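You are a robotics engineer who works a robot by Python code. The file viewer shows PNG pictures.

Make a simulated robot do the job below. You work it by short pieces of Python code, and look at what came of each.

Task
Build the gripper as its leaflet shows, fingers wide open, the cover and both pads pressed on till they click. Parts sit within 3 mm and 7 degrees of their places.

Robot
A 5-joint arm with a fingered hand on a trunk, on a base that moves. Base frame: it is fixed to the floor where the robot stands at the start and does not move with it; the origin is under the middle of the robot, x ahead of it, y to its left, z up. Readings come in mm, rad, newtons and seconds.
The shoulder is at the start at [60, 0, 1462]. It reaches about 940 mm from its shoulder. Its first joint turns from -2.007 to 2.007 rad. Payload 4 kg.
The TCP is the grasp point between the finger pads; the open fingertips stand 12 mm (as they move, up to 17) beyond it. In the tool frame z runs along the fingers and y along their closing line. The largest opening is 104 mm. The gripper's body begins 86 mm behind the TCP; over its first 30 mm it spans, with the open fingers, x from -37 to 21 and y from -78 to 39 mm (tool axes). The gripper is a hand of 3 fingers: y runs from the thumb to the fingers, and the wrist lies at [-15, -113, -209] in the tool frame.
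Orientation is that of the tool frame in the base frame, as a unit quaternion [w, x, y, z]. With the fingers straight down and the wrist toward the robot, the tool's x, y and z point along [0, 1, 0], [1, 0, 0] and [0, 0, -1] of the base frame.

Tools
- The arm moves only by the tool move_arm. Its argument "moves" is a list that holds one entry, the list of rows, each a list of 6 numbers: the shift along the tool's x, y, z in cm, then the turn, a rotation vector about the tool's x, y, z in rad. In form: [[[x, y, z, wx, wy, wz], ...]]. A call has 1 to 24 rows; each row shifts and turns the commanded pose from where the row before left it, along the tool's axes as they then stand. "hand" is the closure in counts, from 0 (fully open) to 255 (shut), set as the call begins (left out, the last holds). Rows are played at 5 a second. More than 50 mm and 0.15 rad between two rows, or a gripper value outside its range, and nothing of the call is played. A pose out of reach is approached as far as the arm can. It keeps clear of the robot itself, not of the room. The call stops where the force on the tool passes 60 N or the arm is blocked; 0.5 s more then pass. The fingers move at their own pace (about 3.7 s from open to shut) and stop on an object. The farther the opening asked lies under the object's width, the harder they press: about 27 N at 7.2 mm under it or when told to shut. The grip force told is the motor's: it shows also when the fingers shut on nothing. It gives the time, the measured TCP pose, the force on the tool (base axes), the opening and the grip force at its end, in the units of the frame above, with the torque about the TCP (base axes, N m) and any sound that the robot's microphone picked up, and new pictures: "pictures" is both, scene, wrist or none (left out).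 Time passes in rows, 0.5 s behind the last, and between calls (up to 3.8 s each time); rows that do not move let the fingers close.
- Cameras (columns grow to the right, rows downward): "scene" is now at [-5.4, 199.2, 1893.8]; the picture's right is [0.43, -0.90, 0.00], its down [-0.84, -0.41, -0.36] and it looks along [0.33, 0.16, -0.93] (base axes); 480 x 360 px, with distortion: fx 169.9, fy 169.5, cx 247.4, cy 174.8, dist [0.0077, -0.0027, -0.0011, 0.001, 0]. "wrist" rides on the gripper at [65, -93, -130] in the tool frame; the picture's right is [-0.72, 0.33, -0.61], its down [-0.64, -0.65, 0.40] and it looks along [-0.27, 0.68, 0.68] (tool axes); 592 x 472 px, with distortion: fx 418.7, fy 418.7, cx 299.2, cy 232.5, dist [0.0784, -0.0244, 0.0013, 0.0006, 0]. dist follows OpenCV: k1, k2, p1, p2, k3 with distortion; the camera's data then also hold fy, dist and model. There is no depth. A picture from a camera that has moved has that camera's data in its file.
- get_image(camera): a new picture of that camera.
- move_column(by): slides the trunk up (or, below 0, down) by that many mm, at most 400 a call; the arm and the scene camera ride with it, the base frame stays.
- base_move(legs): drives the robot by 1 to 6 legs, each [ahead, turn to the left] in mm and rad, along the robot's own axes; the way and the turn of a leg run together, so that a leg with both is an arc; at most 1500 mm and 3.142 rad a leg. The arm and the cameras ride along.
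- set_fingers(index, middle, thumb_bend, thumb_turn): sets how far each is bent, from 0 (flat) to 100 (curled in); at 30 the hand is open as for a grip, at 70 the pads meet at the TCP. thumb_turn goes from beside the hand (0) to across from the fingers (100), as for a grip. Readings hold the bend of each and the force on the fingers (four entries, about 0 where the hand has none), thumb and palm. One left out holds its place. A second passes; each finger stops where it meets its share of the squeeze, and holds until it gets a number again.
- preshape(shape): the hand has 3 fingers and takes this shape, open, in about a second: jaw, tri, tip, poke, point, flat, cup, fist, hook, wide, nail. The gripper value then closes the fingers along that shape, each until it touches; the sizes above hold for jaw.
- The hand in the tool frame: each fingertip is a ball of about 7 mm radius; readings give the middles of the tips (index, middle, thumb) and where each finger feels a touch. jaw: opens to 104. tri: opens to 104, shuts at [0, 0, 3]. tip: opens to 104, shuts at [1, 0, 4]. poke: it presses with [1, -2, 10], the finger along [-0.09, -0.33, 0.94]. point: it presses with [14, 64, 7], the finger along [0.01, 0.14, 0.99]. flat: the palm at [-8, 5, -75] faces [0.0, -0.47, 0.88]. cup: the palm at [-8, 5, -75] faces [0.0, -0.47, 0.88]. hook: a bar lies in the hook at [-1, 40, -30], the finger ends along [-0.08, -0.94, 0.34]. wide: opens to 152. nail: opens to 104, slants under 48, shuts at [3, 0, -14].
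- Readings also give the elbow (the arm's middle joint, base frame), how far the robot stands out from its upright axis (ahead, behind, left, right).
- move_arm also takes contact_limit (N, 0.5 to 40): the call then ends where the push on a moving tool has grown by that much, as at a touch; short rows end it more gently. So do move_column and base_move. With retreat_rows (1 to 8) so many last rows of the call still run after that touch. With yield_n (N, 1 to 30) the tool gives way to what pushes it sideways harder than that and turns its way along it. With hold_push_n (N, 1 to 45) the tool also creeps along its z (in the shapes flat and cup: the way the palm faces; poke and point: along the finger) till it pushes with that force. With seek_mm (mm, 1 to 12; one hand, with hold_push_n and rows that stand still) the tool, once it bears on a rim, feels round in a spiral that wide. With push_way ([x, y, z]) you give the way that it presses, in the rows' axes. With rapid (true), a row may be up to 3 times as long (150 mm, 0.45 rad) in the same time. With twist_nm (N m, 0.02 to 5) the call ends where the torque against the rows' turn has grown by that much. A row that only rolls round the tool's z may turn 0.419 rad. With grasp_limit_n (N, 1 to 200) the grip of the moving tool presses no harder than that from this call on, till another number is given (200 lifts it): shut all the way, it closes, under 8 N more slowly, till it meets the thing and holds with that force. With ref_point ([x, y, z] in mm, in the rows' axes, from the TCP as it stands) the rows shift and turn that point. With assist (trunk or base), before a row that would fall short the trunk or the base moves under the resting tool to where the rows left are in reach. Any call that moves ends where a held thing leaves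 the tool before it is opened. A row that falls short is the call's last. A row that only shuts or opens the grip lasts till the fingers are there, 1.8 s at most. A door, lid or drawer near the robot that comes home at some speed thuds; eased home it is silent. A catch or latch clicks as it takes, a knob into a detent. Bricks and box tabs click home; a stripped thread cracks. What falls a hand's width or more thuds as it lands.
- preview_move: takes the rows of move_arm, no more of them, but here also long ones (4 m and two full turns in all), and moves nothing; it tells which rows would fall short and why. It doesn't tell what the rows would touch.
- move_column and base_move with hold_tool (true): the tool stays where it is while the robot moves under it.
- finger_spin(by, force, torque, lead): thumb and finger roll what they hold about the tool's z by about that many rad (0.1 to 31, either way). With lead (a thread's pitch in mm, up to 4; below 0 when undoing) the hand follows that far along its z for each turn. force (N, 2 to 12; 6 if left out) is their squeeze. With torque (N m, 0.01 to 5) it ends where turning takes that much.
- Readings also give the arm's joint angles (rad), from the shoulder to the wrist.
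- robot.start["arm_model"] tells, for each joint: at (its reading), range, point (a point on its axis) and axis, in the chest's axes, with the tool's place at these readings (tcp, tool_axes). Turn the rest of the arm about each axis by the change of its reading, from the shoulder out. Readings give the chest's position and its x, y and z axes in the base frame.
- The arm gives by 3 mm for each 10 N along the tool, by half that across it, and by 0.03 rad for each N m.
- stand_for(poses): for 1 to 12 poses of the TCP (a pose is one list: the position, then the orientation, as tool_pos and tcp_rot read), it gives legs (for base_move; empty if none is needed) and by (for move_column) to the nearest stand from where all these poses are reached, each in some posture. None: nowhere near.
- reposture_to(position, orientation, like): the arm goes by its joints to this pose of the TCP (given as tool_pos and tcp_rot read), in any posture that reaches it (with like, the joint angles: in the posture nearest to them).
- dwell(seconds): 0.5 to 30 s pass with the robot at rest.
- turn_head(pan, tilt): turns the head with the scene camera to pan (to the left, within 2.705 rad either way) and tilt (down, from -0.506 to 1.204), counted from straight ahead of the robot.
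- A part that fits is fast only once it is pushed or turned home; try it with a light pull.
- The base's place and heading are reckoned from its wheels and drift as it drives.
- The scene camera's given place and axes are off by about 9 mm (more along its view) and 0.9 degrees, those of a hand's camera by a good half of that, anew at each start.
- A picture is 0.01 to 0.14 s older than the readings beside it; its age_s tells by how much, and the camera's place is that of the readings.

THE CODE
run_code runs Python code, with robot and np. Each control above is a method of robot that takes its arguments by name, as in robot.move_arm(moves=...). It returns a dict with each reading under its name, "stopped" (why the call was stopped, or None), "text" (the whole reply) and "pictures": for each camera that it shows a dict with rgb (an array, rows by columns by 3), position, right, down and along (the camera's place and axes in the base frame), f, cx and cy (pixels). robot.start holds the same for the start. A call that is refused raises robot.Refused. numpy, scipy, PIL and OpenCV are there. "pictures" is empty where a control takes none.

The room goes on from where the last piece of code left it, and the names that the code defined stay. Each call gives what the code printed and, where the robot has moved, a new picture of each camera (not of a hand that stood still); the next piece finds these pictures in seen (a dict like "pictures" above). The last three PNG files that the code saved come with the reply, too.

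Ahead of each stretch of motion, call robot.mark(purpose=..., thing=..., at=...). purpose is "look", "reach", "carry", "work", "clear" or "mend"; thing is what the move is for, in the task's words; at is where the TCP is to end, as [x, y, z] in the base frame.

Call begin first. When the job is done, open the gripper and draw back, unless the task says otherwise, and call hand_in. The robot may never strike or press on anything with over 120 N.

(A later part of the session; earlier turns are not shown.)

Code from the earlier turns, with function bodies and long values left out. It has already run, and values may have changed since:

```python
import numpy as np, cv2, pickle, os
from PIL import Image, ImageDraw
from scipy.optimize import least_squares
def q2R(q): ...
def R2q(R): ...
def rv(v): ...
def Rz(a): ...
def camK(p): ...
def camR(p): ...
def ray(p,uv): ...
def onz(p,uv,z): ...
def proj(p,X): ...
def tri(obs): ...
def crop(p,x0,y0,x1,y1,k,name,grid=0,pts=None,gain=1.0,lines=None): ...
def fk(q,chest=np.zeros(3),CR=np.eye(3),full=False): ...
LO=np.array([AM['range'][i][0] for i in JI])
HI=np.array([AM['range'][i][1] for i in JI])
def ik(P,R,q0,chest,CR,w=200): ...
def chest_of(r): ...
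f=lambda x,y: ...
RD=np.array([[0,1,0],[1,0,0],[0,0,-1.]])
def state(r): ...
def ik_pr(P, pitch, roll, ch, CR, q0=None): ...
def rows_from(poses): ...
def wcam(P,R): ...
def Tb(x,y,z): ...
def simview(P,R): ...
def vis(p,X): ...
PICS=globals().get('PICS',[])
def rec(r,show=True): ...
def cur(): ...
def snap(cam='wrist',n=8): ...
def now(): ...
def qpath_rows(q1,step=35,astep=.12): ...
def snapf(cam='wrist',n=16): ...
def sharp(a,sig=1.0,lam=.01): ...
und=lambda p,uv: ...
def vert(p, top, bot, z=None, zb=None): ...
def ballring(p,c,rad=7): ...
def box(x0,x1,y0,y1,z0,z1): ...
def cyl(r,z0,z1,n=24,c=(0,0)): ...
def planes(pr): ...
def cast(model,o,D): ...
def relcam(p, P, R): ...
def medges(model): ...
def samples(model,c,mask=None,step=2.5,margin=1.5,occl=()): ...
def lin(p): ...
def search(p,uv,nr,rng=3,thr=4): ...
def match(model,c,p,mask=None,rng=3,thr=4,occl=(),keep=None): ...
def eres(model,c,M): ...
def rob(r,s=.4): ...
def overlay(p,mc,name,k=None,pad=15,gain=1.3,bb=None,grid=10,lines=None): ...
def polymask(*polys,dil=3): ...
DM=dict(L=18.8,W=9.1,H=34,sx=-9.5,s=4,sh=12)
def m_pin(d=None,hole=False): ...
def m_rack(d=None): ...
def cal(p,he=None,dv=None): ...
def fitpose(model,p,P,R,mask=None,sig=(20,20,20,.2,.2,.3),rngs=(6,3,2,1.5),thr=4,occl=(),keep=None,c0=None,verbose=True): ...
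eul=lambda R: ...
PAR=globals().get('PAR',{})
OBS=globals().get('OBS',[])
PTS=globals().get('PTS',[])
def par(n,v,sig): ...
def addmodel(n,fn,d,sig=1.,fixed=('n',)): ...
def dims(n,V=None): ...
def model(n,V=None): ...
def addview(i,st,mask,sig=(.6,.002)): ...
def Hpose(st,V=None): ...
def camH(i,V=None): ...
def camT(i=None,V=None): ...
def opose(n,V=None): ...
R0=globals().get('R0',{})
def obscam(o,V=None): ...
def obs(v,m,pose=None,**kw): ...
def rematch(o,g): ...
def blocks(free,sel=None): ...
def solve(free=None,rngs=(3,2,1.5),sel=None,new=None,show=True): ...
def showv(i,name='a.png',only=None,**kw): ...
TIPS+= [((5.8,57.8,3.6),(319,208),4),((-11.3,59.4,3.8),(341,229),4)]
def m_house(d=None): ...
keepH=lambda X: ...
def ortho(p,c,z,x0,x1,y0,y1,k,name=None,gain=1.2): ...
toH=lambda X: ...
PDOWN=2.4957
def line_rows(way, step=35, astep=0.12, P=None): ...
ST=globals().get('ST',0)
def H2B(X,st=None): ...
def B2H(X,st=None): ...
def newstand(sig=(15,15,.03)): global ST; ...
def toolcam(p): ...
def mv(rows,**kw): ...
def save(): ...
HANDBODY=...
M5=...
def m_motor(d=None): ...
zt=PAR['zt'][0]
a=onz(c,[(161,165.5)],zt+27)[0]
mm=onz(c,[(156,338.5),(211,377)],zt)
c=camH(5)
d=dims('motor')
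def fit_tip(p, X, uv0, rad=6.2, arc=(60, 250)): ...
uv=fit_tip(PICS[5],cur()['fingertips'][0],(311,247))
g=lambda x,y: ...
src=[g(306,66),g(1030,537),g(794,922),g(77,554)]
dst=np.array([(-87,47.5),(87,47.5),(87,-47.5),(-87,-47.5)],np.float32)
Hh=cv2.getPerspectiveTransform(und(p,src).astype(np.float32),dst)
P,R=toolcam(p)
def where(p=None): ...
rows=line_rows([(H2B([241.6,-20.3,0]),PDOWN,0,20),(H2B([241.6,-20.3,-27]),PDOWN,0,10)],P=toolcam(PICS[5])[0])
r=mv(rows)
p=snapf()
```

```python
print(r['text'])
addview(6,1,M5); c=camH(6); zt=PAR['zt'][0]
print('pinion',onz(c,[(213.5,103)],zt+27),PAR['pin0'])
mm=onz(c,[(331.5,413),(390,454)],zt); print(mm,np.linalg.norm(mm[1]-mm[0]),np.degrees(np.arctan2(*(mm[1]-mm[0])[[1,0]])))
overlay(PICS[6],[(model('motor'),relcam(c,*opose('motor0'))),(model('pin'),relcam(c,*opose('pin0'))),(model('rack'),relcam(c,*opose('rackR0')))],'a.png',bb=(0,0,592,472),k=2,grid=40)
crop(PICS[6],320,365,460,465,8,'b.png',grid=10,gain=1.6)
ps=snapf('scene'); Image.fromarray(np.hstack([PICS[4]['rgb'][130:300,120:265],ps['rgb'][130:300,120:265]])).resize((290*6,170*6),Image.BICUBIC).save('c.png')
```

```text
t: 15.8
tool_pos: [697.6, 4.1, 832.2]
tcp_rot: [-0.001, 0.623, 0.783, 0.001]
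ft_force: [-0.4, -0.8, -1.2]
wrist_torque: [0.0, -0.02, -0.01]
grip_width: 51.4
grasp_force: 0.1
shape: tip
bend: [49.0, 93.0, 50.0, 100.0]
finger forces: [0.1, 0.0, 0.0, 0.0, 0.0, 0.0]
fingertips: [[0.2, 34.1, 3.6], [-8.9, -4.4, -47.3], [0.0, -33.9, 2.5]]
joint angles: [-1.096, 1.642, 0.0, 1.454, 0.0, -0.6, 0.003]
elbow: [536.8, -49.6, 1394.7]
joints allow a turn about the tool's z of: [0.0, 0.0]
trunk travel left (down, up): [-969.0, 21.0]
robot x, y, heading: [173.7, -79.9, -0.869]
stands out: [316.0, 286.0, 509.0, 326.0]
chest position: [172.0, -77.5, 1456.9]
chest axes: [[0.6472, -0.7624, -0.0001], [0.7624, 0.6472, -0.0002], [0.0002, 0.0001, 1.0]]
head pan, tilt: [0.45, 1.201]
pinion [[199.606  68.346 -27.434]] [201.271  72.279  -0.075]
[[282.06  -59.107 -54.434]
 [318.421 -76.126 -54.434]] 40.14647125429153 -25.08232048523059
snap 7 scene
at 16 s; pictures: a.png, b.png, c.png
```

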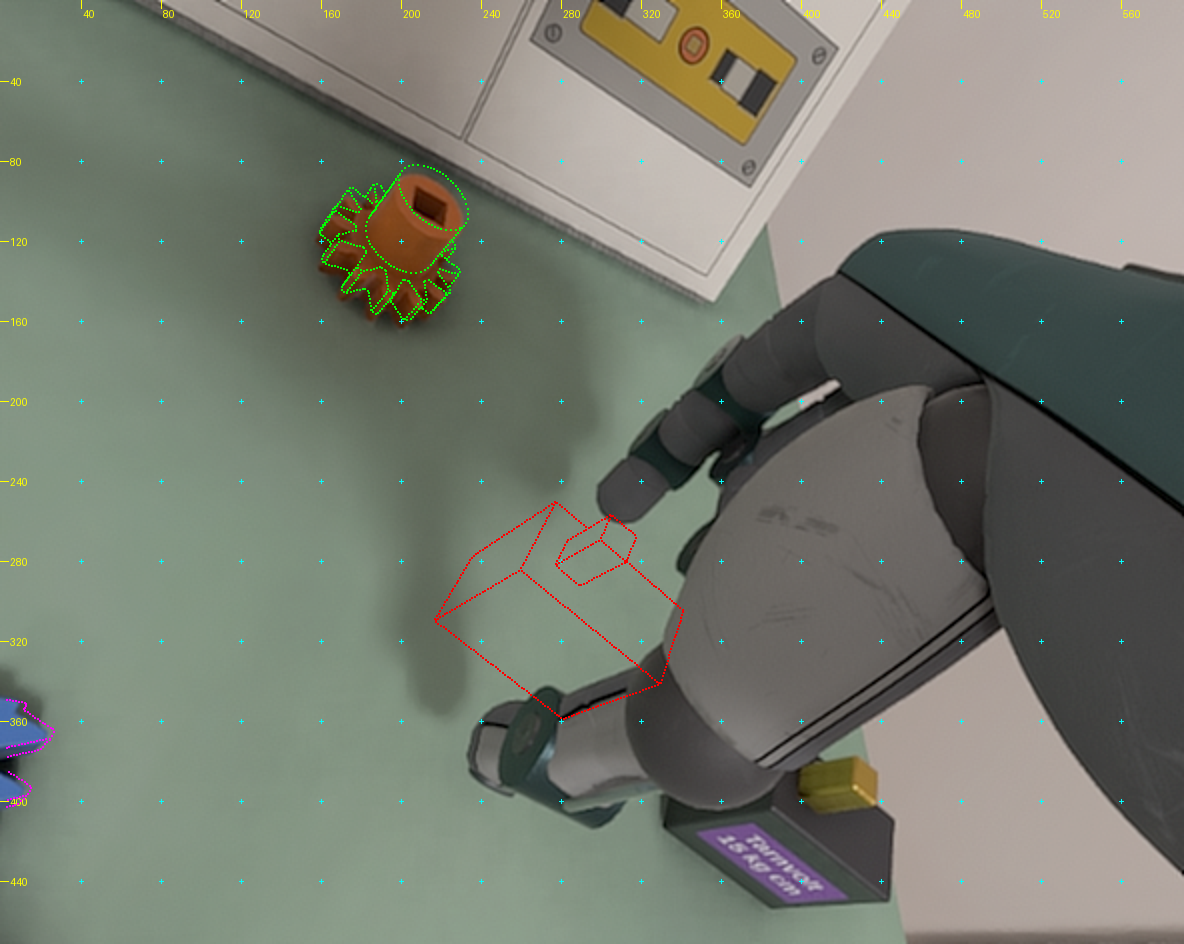

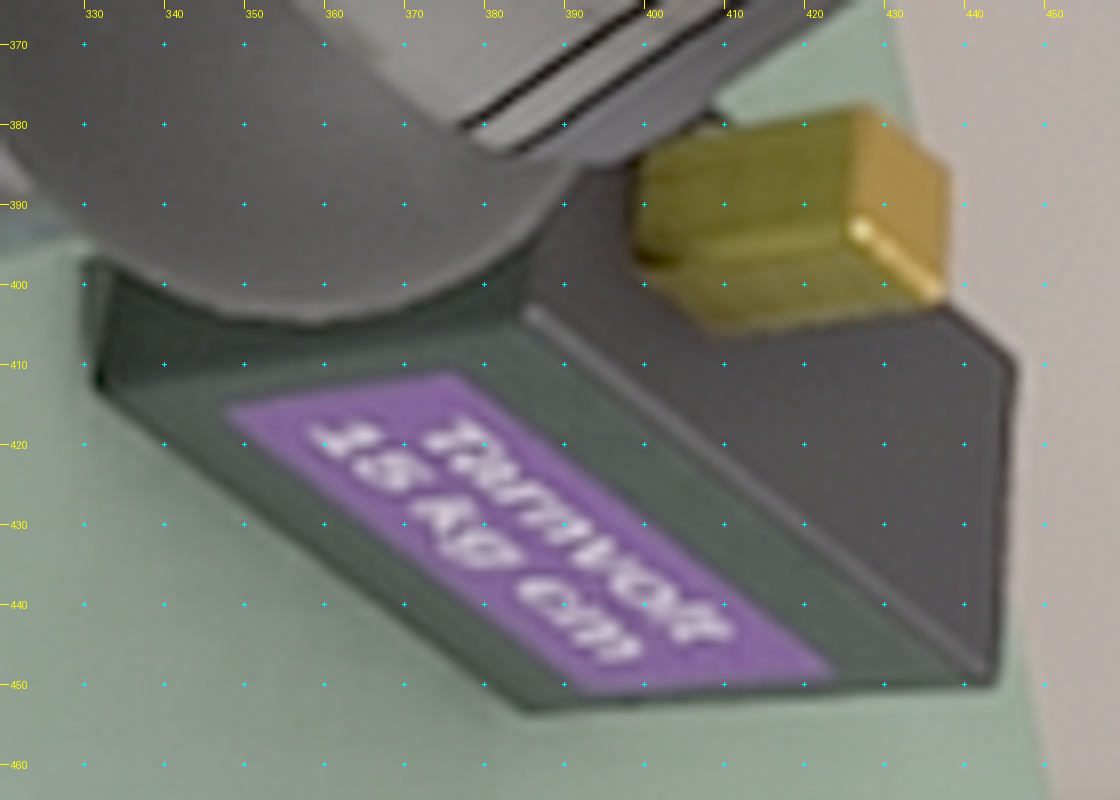

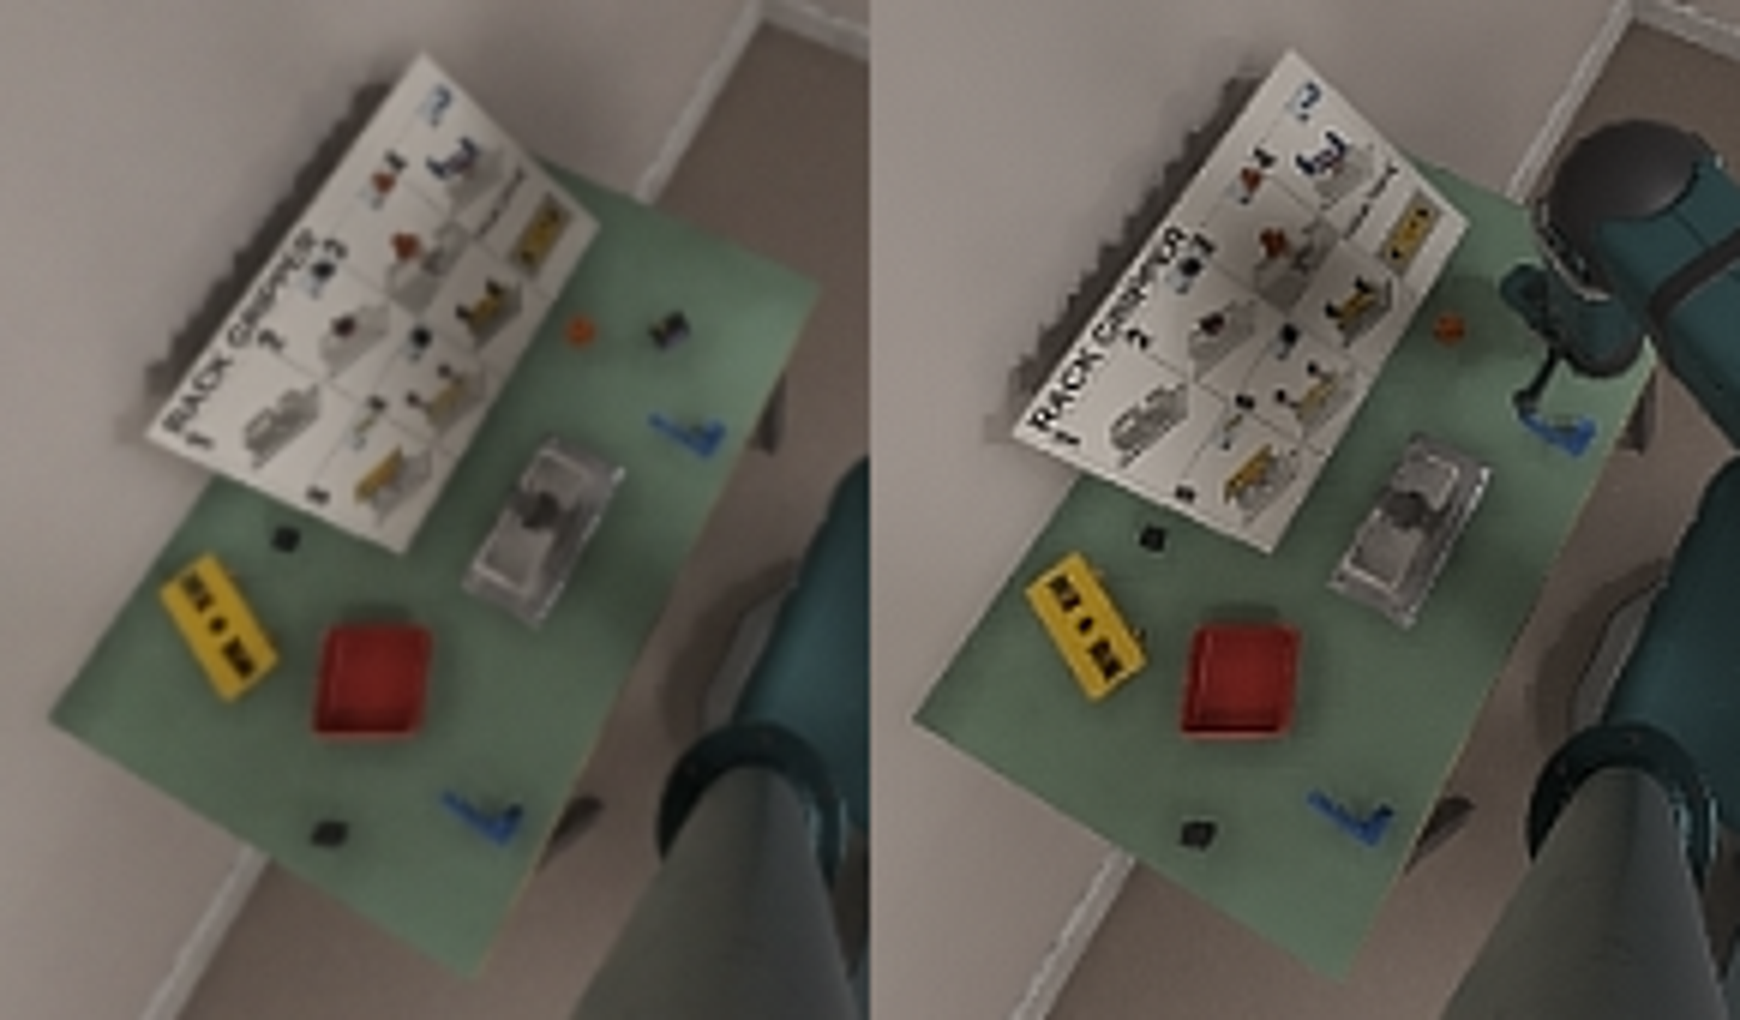

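```python
PTS[5].append((6,(352.5,136.7))); PTS[6].append((6,(232,70)))
solve(['dv6'],rngs=(2,)) 
c=camH(6); mm=onz(c,[(331,413),(385,454)],zt); a=np.arctan2(*(mm[1]-mm[0])[[1,0]]); cc=mm.mean(0)+Rz(a)@[0,9.5,0]
par('motor1',[cc[0],cc[1],a],np.array([10,10,.2]))
obs(6,'pin','pin0');obs(6,'motor','motor1')
solve(['dv6','motor1'],rngs=(4,3,2),show=False)
obs(6,'rack','rackR0')
solve(rngs=(3,2,1.2)); showv(6,'a.png',bb=(0,50,460,472),k=3,grid=40); where(PICS[6])
```

```text
dv6 [0.52  0.393 0.943] [ 0.09 -0.17  0.02] +- [0.53 0.45 0.48] [0.1  0.09 0.09]
[]
he [-0.962  6.107 -6.939] [ 0.34  0.18 -0.23] +- [0.88 0.97 1.57] [0.19 0.13 0.17]
zh [858.284] [1.267]
zt [-54.866] [1.182]
st0 [555.186 200.684] -49.58 +- [1.91 1.18] 0.26
d_house {'Li': 61.2, 'Wi': 24.05, 'Lo': 66.72, 'Wo': 28.67, 'fl': 10.08, 'p0': -10.1, 'p1': 29.58, 'pw': 10.12, 'n0': -3.02, 'n1': 22.37, 'nd': 33.85, 'H': 45.68, 'FL': 86.84, 'FW': 47.34, 'FT': 4.88}
d_motor {'L': 19.26, 'W': 9.55, 'H': 34.05, 'sx': -9.59, 's': 3.6, 'sh': 15.17, 'sa': 0}
d_pin {'ro': 16.79, 'rr': 11.51, 't': 9.46, 'rh': 9.01, 'H': 27.03, 'w0': 2.35, 'w1': 0.85, 'n': 12, 's': 4.3}
d_rack {'a': 5.67, 'b': 8.76, 'Hp': 42.19, 'pa': 3.2, 'pb': 5.84, 'Ht': 57.62, 't': 8.78, 'yb': 23.49, 'yr': 17.55, 'yt': 13.16, 'x1': 70.69, 'xf': 8.14, 't0': 13.04, 'pitch': 7.71, 'w0': 2.65, 'w1': 0.76}
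dv1 [ 0.106 -0.279 -0.105] [-0.01  0.03 -0.03] +- [0.55 0.53 0.58] [0.1  0.09 0.09]
dv3 [-0.103  0.281 -0.408] [0.01 0.06 0.05] +- [0.55 0.53 0.52] [0.09 0.09 0.09]
motor0 [242.218 -20.27 ] -27.82 +- [1.45 0.97] 0.34
rackR0 [ 161.336 -118.065] 83.58 +- [0.98 0.89] 0.24
pin0 [202.201  72.368] -4.45 +- [1.31 1.27] 0.32
st1 [551.876 200.474] -48.94 +- [1.72 1.38] 0.3
dv5 [-0.361 -0.207 -0.127] [ 0.05  0.08 -0.01] +- [0.5  0.49 0.48] [0.09 0.09 0.1 ]
dv6 [0.368 0.208 0.639] [ 0.   -0.07  0.05] +- [0.5  0.49 0.5 ] [0.09 0.09 0.1 ]
motor1 [306.47  -57.742] -26.06 +- [1.89 1.01] 0.33
[(3, 'house', 545, 0.08), (3, 'motor', 56, 0.26), (3, 'rack', 225, 0.11), (1, 'house', 210, 0.16), (1, 'pin', 142, 0.18), (3, 'pin', 49, 0.24), (5, 'pin', 154, 0.18), (5, 'motor', 141, 0.07), (6, 'pin', 197, 0.18), (6, 'motor', 160, 0.19), (6, 'rack', 9, 0.14)]
tool H [243.79  -19.096 -26.084] [61.927 -0.018  0.161] | by cam [242.437 -19.611 -26.405] [61.974  0.026  0.159]
at 16 s; pictures: a.png
```

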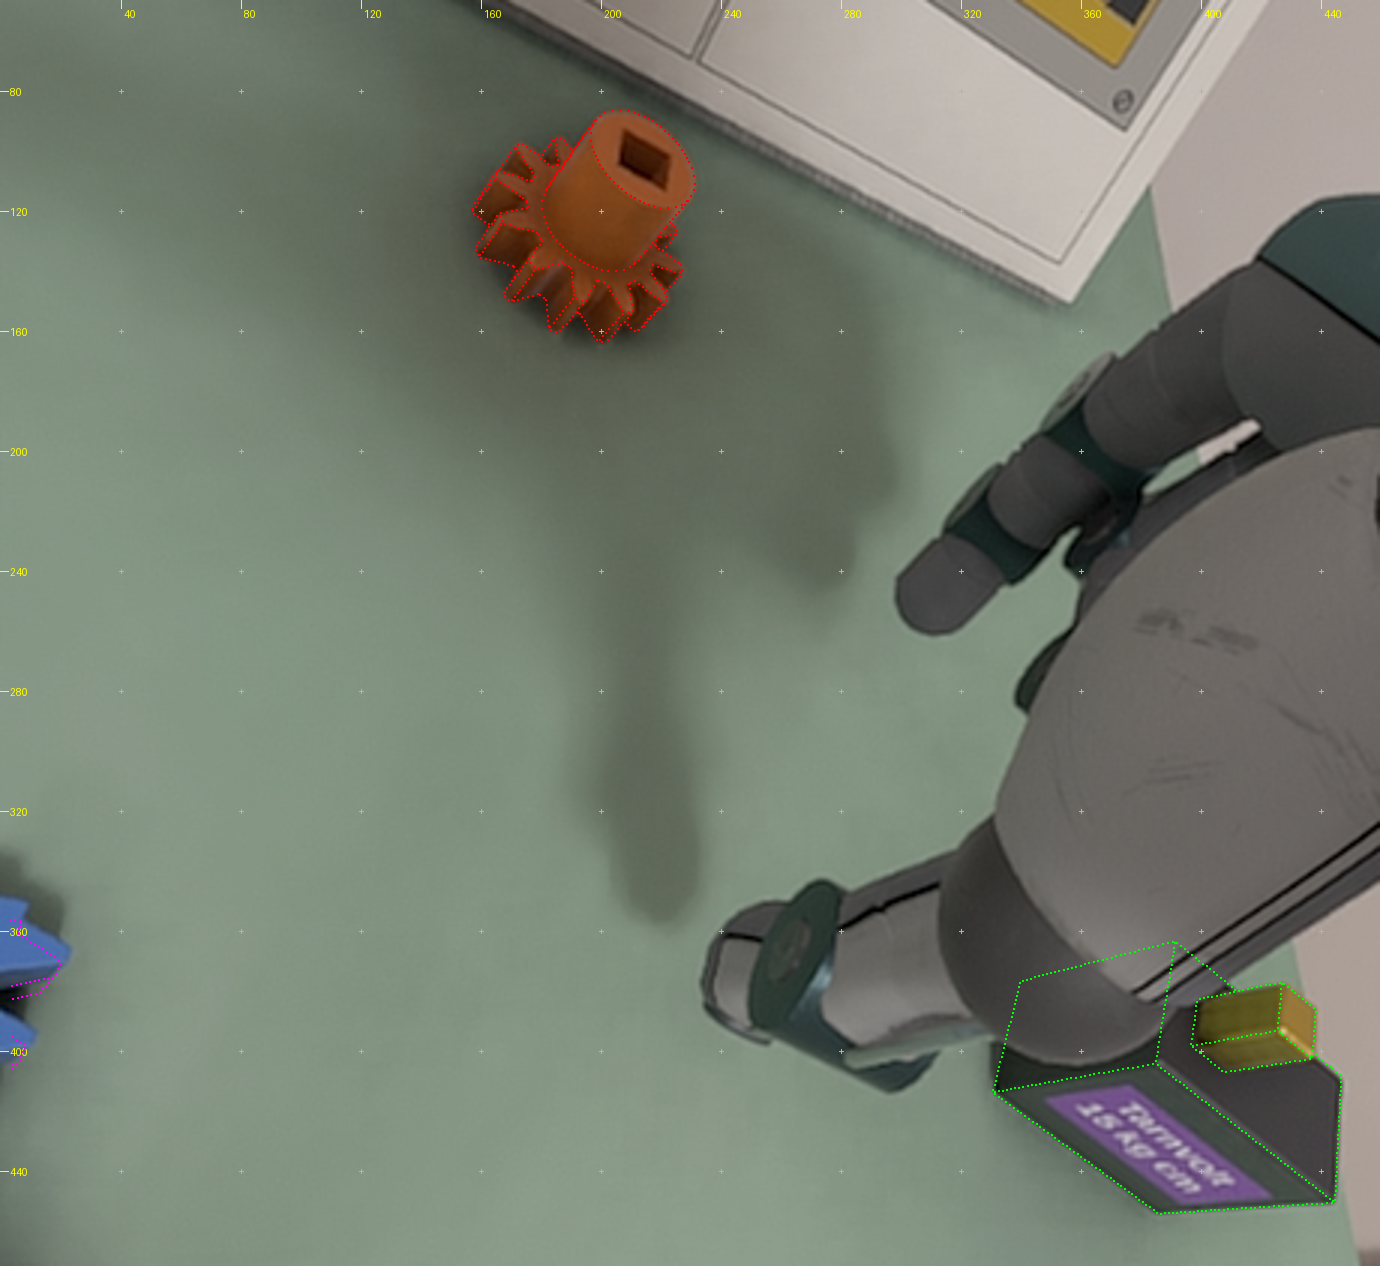

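```python
o=OBS.pop(); PTS.append([(3,(235,280.7)),(6,(22.7,367))]); PTS.append([(3,(230.7,287.3)),(6,(11.3,395))])
solve(rngs=(1.5,),show=False); o.pop('M'); OBS.append(o); solve(rngs=(2,1.2),show=False); print(PAR['st1'],PAR['motor1'],PAR['he'],PAR['dv6'])
lib9=r'''
def lean(Pb,psi,ch=None,CR=None,slope=0.):
    # pitch and roll that put the closing line level along heading psi (base frame) at Pb
    if ch is None: _,_,_,ch,CR=now()
    y=np.array([np.cos(psi)*np.cos(slope),np.sin(psi)*np.cos(slope),np.sin(slope)])
    d=CR.T@(Pb-ch)
    def f(q): p,R=fk(q,ch,CR); return np.r_[p-Pb,200*(R[:,1]-y)]
    s=least_squares(f,[-np.arctan2(d[1],d[0]-60),1.2,1.5,-.2,0]); q=s.x
    return q[1:4].sum(),q[4],q,(np.abs(s.fun).max()<.1 and (q>LO).all() and (q<HI).all())
def hyaw(): return PAR['st%d'%ST][2]
def toolH(i):
    # fitted pose of the tool in the housing's frame at view i
    c=camH(i); t=camT(); R=camR(c)@camR(t).T; return c['position']-R@t['position'],R
'''
open('lib9.py','w').write(lib9); exec(lib9)
m=PAR['motor1']; zt=PAR['zt'][0]; G_=np.array([m[0],m[1],zt+34-6])
pit,ro,q,ok=lean(H2B(G_),hyaw()+m[2]+np.pi/2); print(pit,ro,q,ok)
Pc=toolH(6)[0]; print(Pc)
robot.mark(purpose='reach',thing='motor',at=H2B(G_).round().tolist())
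rows=line_rows([(H2B(Pc*.8+G_*.2+[0,0,25]),None,None,15),(H2B(G_+[0,0,28]),pit,ro,16)],P=H2B(Pc))
r=mv(rows); p=snapf(); i=len(PICS)-1; addview(i,ST,M5); obs(i,'motor','motor1'); obs(i,'pin','pin0')
solve(['dv%d'%i],rngs=(5,3,1.5)); showv(i,'a.png',k=4,grid=20); print(toolH(i)[0]); where(p)
```

```text
[552.98  201.677  -0.858] [307.197 -58.352  -0.451] [-0.725  6.025 -7.363  0.006  0.002 -0.004] [ 0.141  0.062  0.802  0.    -0.001  0.001]
2.485010065779881 -0.21022617723637213 [-0.963  1.648  1.451 -0.614 -0.21 ] True
[242.736 -19.816 -25.105]
{'stopped': None, 't': 17.4, 'tool_pos': [712.8, -69.0, 860.1], 'tcp_rot': [0.054, 0.606, 0.792, -0.036], 'ft_force': [-1.1, 0.1, -0.3], 'wrist_torque': [0.03, 0.0, -0.02], 'grip_width': 51.4, 'grasp_force': 0.1, 'bend': [49.0, 93.0, 50.0, 100.0], 'finger forces': [0.1, 0.0, 0.0, 0.1, 0.0, 0.0], 'fingertips': [[0.2, 34.1, 3.6], [-8.9, -4.4, -47.3], [0.0, -33.9, 2.5]], 'joint angles': [-0.965, 1.562, 0.0, 1.548, 0.0, -0.634, -0.209], 'robot x, y, heading': [173.7, -79.9, -0.869], 'chest position': [171.9, -77.7, 1456.8]}
extra {"joints allow a turn about the tool's z of": [0.0, 0.0]}
snap 8 wrist
dv8 [ 0.752  1.05  -0.332] [ 0.07 -0.06  0.1 ] +- [0.27 0.32 0.23] [0.07 0.08 0.05]
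[(8, 'motor', 165, 0.26), (8, 'pin', 121, 0.24)]
[306.866 -56.278   1.52 ]
tool H [309.307 -56.013   2.194] [64.364 -0.483 -7.431] | by cam [307.297 -57.943   1.777] [64.363 -0.472 -7.3  ]
at 17 s; pictures: scene, wrist, a.png
```

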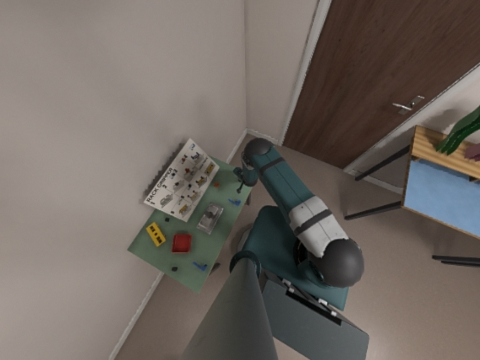

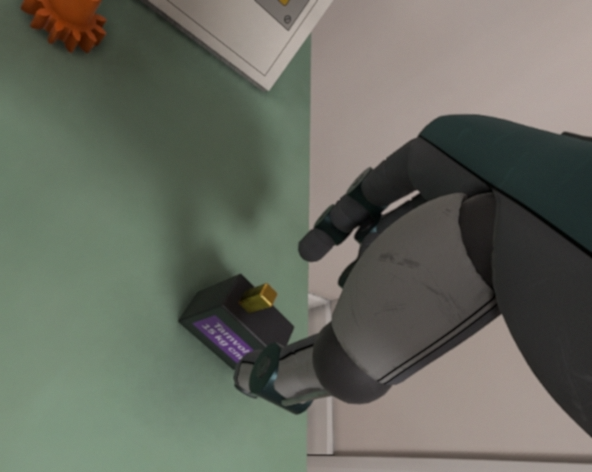

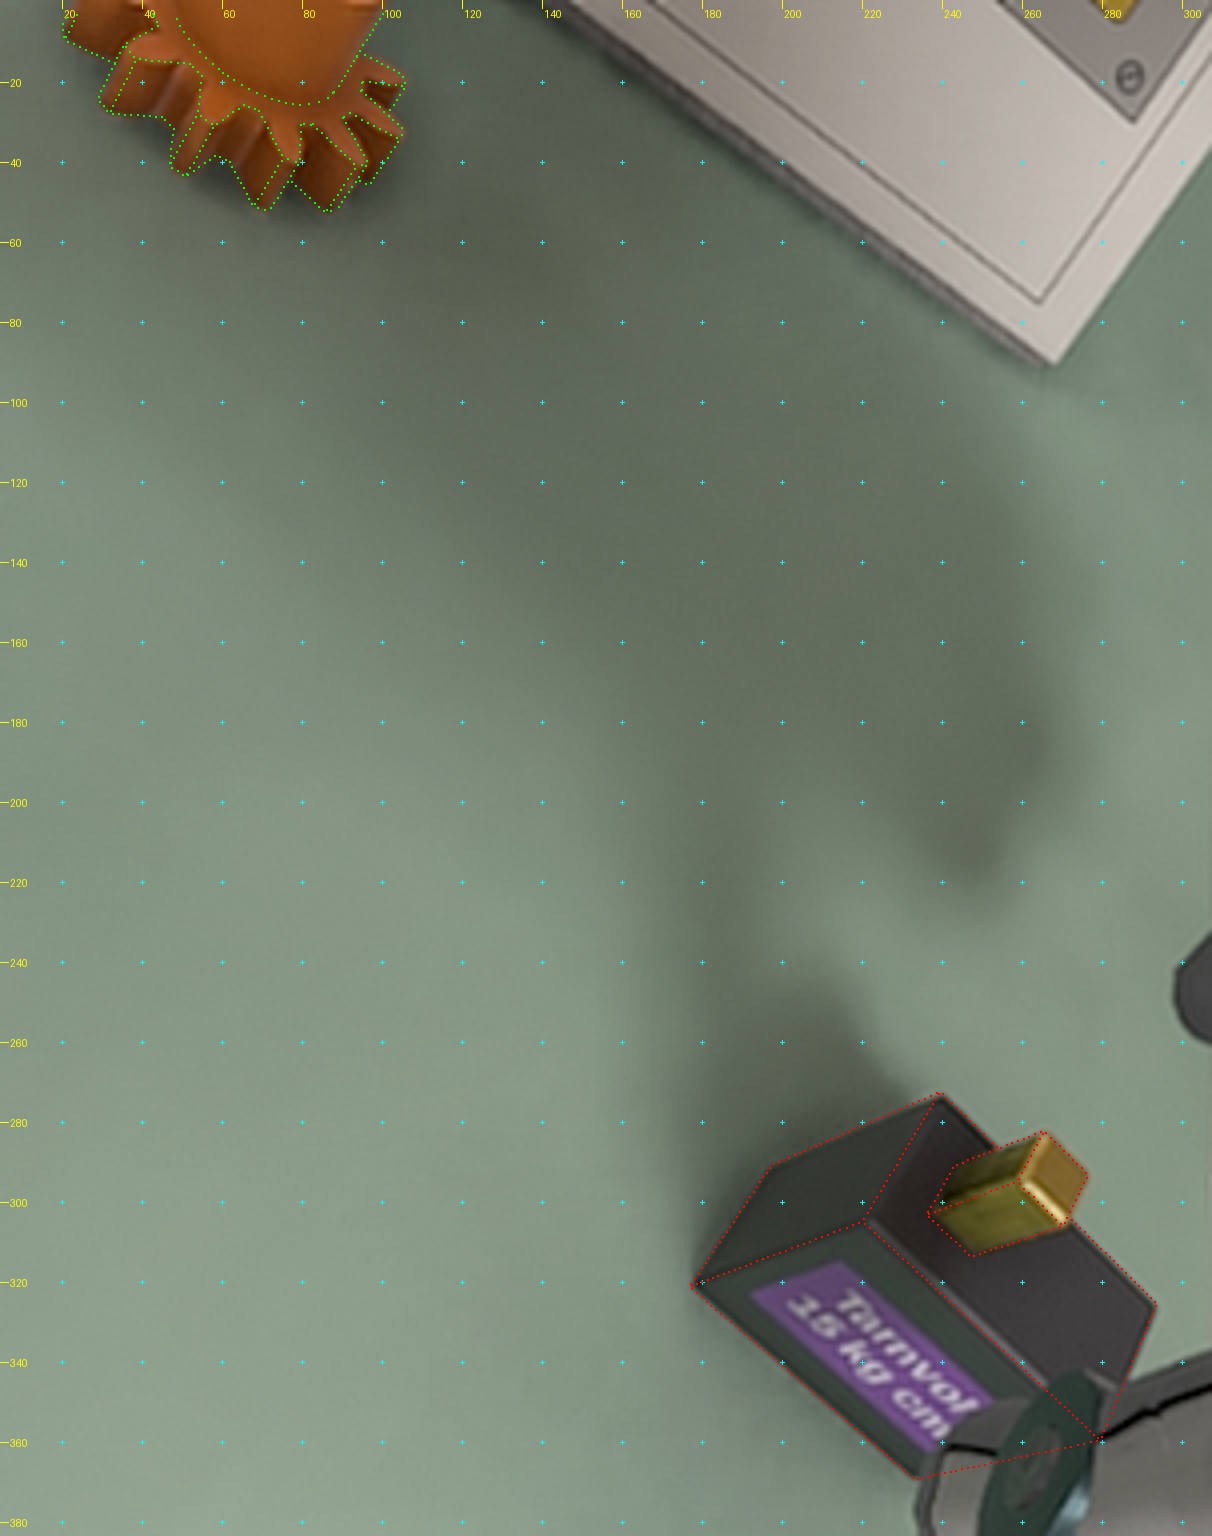

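```python
PTS[5].append((8,(264.3,75.3)))
solve(rngs=(1.5,),show=False); print(PAR['he'],PAR['zh'],PAR['zt'],PAR['motor1'],[PAR['dv%d'%i][:3] for i in (5,6,8)])
m=PAR['motor1']; zt=PAR['zt'][0]; G_=np.array([m[0],m[1],zt+34-6]); Pc=toolH(8)[0]; print(Pc,G_)
rows=line_rows([(H2B(G_),None,None,7)],P=H2B(Pc))
r=mv(rows,contact_limit=5); p=snapf(); i=len(PICS)-1; addview(i,ST,M5); om=obs(i,'motor','motor1')
solve(['dv%d'%i],rngs=(5,3,1.5)); showv(i,'a.png',grid=20); print(toolH(i)[0]); where(p)
if not r['stopped'] and len(om['M']['I'])>90 and np.linalg.norm(toolH(i)[0]-G_)<2.5:
    r=mv([[0]*6]*3,hand=255,grasp_limit_n=14); print(r['text']); p=snapf(); crop(p,200,200,400,430,5,'b.png',grid=20,gain=1.5)
```

```text
[-0.804  5.618 -7.762  0.004  0.002 -0.005] [857.627] [-54.822] [308.221 -58.806  -0.455] [array([-0.12 , -0.278, -0.24 ]), array([-0.189, -0.216,  0.855]), array([0.316, 0.494, 0.023])]
[307.466 -56.722   2.129] [308.221 -58.806 -26.822]
{'stopped': None, 't': 18.9, 'tool_pos': [709.8, -71.6, 830.1], 'tcp_rot': [0.054, 0.607, 0.792, -0.037], 'ft_force': [0.9, 0.0, -0.6], 'wrist_torque': [0.02, 0.0, -0.01], 'grip_width': 51.4, 'grasp_force': 0.0, 'bend': [49.0, 93.0, 50.0, 100.0], 'finger forces': [0.0, 0.0, 0.1, 0.0, 0.0, 0.0], 'fingertips': [[0.2, 34.1, 3.6], [-8.9, -4.4, -47.3], [0.0, -33.9, 2.5]], 'joint angles': [-0.96, 1.649, 0.0, 1.457, 0.0, -0.628, -0.215], 'robot x, y, heading': [173.7, -79.9, -0.869], 'chest position': [172.0, -77.5, 1456.8]}
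extra {"joints allow a turn about the tool's z of": [0.0, 0.0]}
snap 9 wrist
dv9 [0.119 0.382 0.686] [ 0.02 -0.05  0.05] +- [0.36 0.3  0.31] [0.09 0.09 0.1 ]
[(9, 'motor', 145, 0.23)]
[307.717 -60.18  -26.938]
tool H [309.724 -59.575 -27.527] [64.292 -0.398 -7.496] | by cam [307.934 -60.739 -27.723] [64.309 -0.454 -7.548]
{'stopped': None, 't': 21.6, 'tool_pos': [709.8, -71.5, 829.7], 'tcp_rot': [0.054, 0.607, 0.792, -0.037], 'ft_force': [0.2, -0.2, -0.1], 'wrist_torque': [0.02, 0.02, 0.01], 'grip_width': 18.0, 'grasp_force': 13.6, 'bend': [63.0, 98.0, 65.0, 100.0], 'finger forces': [12.6, 0.1, 0.1, 0.1, 12.4, 0.1], 'fingertips': [[-0.2, 16.0, 2.8], [-9.1, -3.1, -54.5], [0.4, -13.3, 1.5]], 'joint angles': [-0.96, 1.651, 0.0, 1.456, 0.0, -0.628, -0.213], 'robot x, y, heading': [173.7, -79.9, -0.869], 'chest position': [172.0, -77.5, 1456.8]}
extra {'mean force': [-0.03, 0.04, 0.02], 'touch': [[0.2, 11.6, 2.7], None, [-0.3, -7.7, 2.8]], "joints allow a turn about the tool's z of": [0.0, 0.0]}
t: 21.6
tool_pos: [709.8, -71.5, 829.7]
tcp_rot: [0.054, 0.607, 0.792, -0.037]
ft_force: [0.2, -0.2, -0.1]
mean force: [-0.03, 0.04, 0.02]
wrist_torque: [0.02, 0.02, 0.01]
grip_width: 18.0
grasp_force: 13.6
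shape: tip
bend: [63.0, 98.0, 65.0, 100.0]
finger forces: [12.6, 0.1, 0.1, 0.1, 12.4, 0.1]
fingertips: [[-0.2, 16.0, 2.8], [-9.1, -3.1, -54.5], [0.4, -13.3, 1.5]]
touch: [[0.2, 11.6, 2.7], -, [-0.3, -7.7, 2.8]]
joint angles: [-0.96, 1.651, 0.0, 1.456, 0.0, -0.628, -0.213]
elbow: [545.9, -93.4, 1391.0]
joints allow a turn about the tool's z of: [0.0, 0.0]
trunk travel left (down, up): [-969.0, 21.0]
robot x, y, heading: [173.7, -79.9, -0.869]
stands out: [373.0, 286.0, 461.0, 326.0]
chest position: [172.0, -77.5, 1456.8]
chest axes: [[0.6472, -0.7624, 0.0], [0.7624, 0.6472, -0.0002], [0.0002, 0.0001, 1.0]]
head pan, tilt: [0.45, 1.201]
snap 10 wrist
at 22 s; pictures: scene, wrist, a.png, b.png
```

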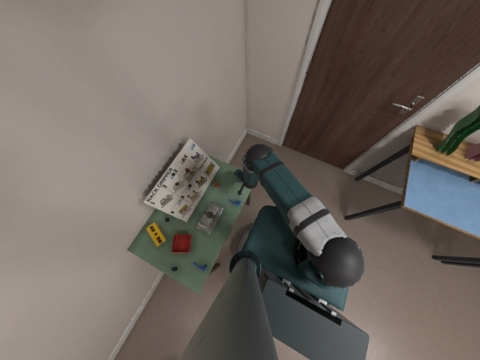

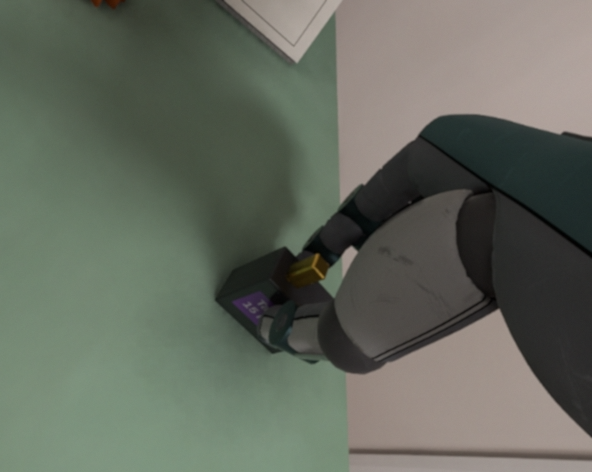

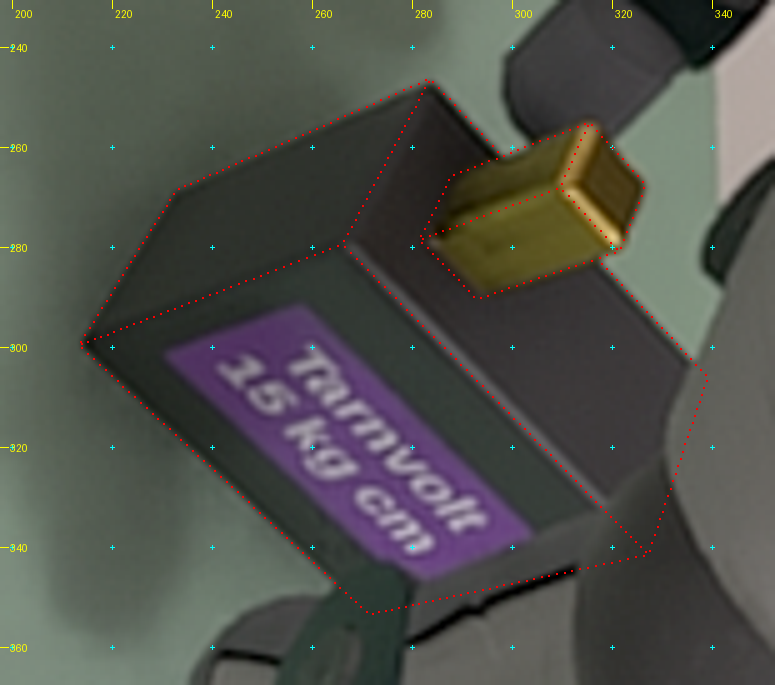

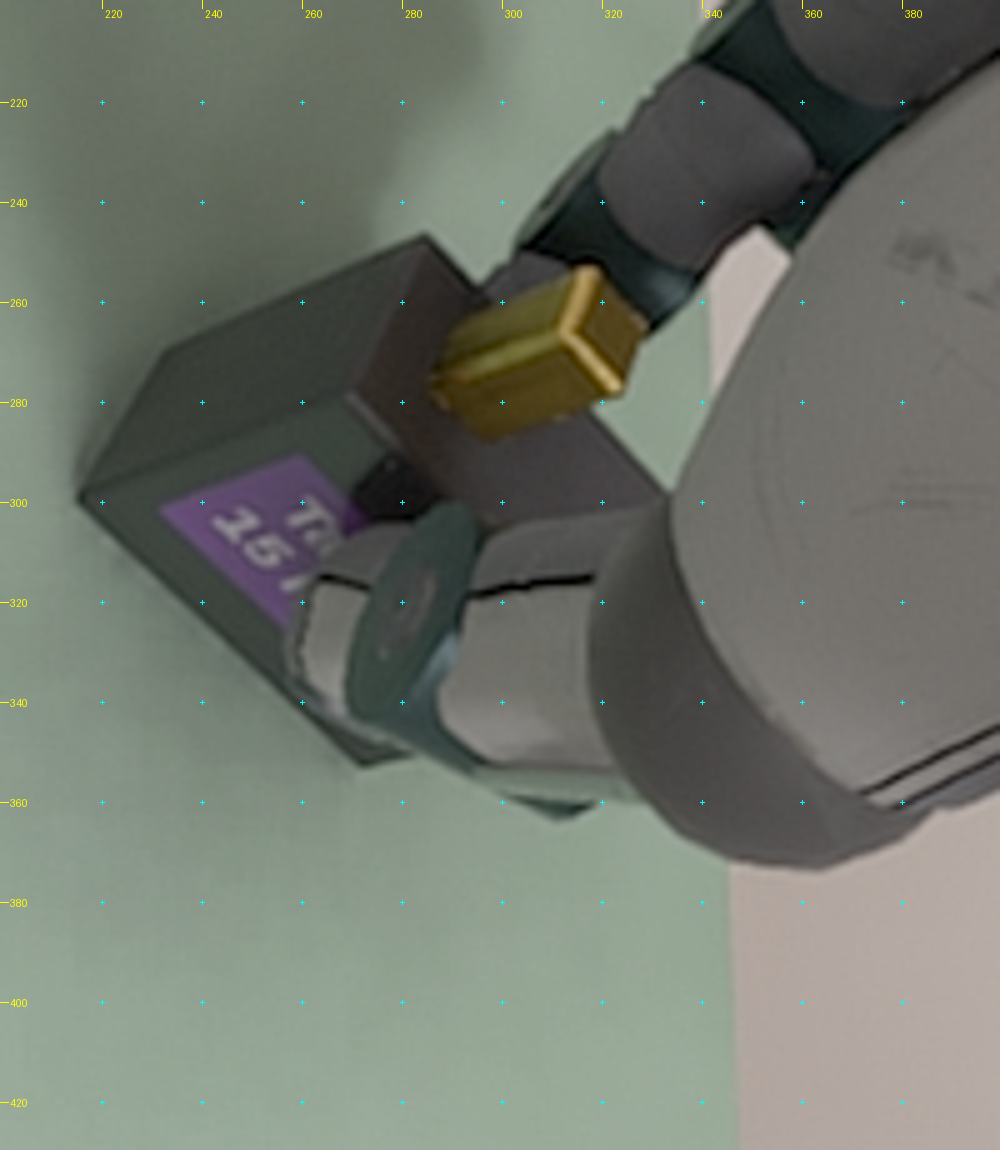

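```python
robot.mark(purpose='carry',thing='motor',at=H2B([9.7,0,-16]).round().tolist())
Pc=B2H(toolcam(PICS[10])[0])
rows=line_rows([(H2B(Pc+[0,0,24]),None,None,8),(H2B([270,-48,35]),None,None,25),(H2B([92,0,48]),None,None,30)],P=H2B(Pc))
r=mv(rows); p=snapf(); i=len(PICS)-1; where(p)
HB2=[(592,135),(445,112),(415,135),(380,160),(345,195),(320,228),(303,247),(330,266),(345,258),(334,298),(318,325),(325,358),(345,372),(375,372),(498,305),(540,400),(592,445)]
THUMB=[(335,298),(290,299),(272,304),(258,322),(258,338),(295,356),(312,365),(330,360)]
MC=polymask(HB2,THUMB,dil=2)
addview(i,ST,MC)
def held(name,P,R,sig=(3,.08)):
    R0[name]=R; par(name,np.r_[P,0,0,0],np.repeat(sig,3))
Pt,Rt=toolH(9); Po,Ro=opose('motor1'); held('T_m',Rt.T@(Po-Pt),Rt.T@Ro)
obs(i,'motor','T_m'); solve(['T_m'],rngs=(4,2,1.2))
obs(i,'house',keep=keepH,occl=[('motor','T_m')]); obs(i,'pin','pin0')
showv(i,'a.png',bb=(0,0,420,472),k=3,grid=20)
Po,Ro=opose('T_m'); print('motor at finger height in tool',Po+Ro@[0,0,25])
```

```text
{'stopped': None, 't': 24.7, 'tool_pos': [615.0, 130.4, 904.5], 'tcp_rot': [0.061, 0.413, 0.908, -0.027], 'ft_force': [0.3, 0.3, -1.1], 'wrist_torque': [0.01, -0.03, 0.01], 'grip_width': 18.0, 'grasp_force': 13.6, 'bend': [63.0, 100.0, 65.0, 100.0], 'finger forces': [12.4, 0.0, 0.0, 0.1, 12.4, 0.0], 'fingertips': [[-0.2, 16.0, 2.8], [-8.9, -1.5, -59.0], [0.4, -13.3, 1.5]], 'joint angles': [-1.415, 1.421, 0.0, 1.765, 0.0, -0.703, -0.213], 'robot x, y, heading': [173.7, -79.9, -0.869], 'chest position': [172.0, -77.5, 1456.8]}
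extra {'touch': [[0.1, 12.0, 3.0], None, [0.2, -7.2, 2.8]], "joints allow a turn about the tool's z of": [0.0, 0.0]}
snap 11 wrist
tool H [94.867  0.652 46.873] [90.289 -0.078 -7.651] | by cam [93.677 -0.243 46.817] [90.444 -0.116 -7.401]
T_m [ 3.86   1.085 27.283] [ 1.08  0.38 -0.1 ] +- [0.18 0.36 0.62] [0.43 0.33 0.41]
[(11, 'motor', 132, 0.17)]
motor at finger height in tool [0.414 1.78  2.531]
at 25 s; pictures: scene, wrist, a.png
```

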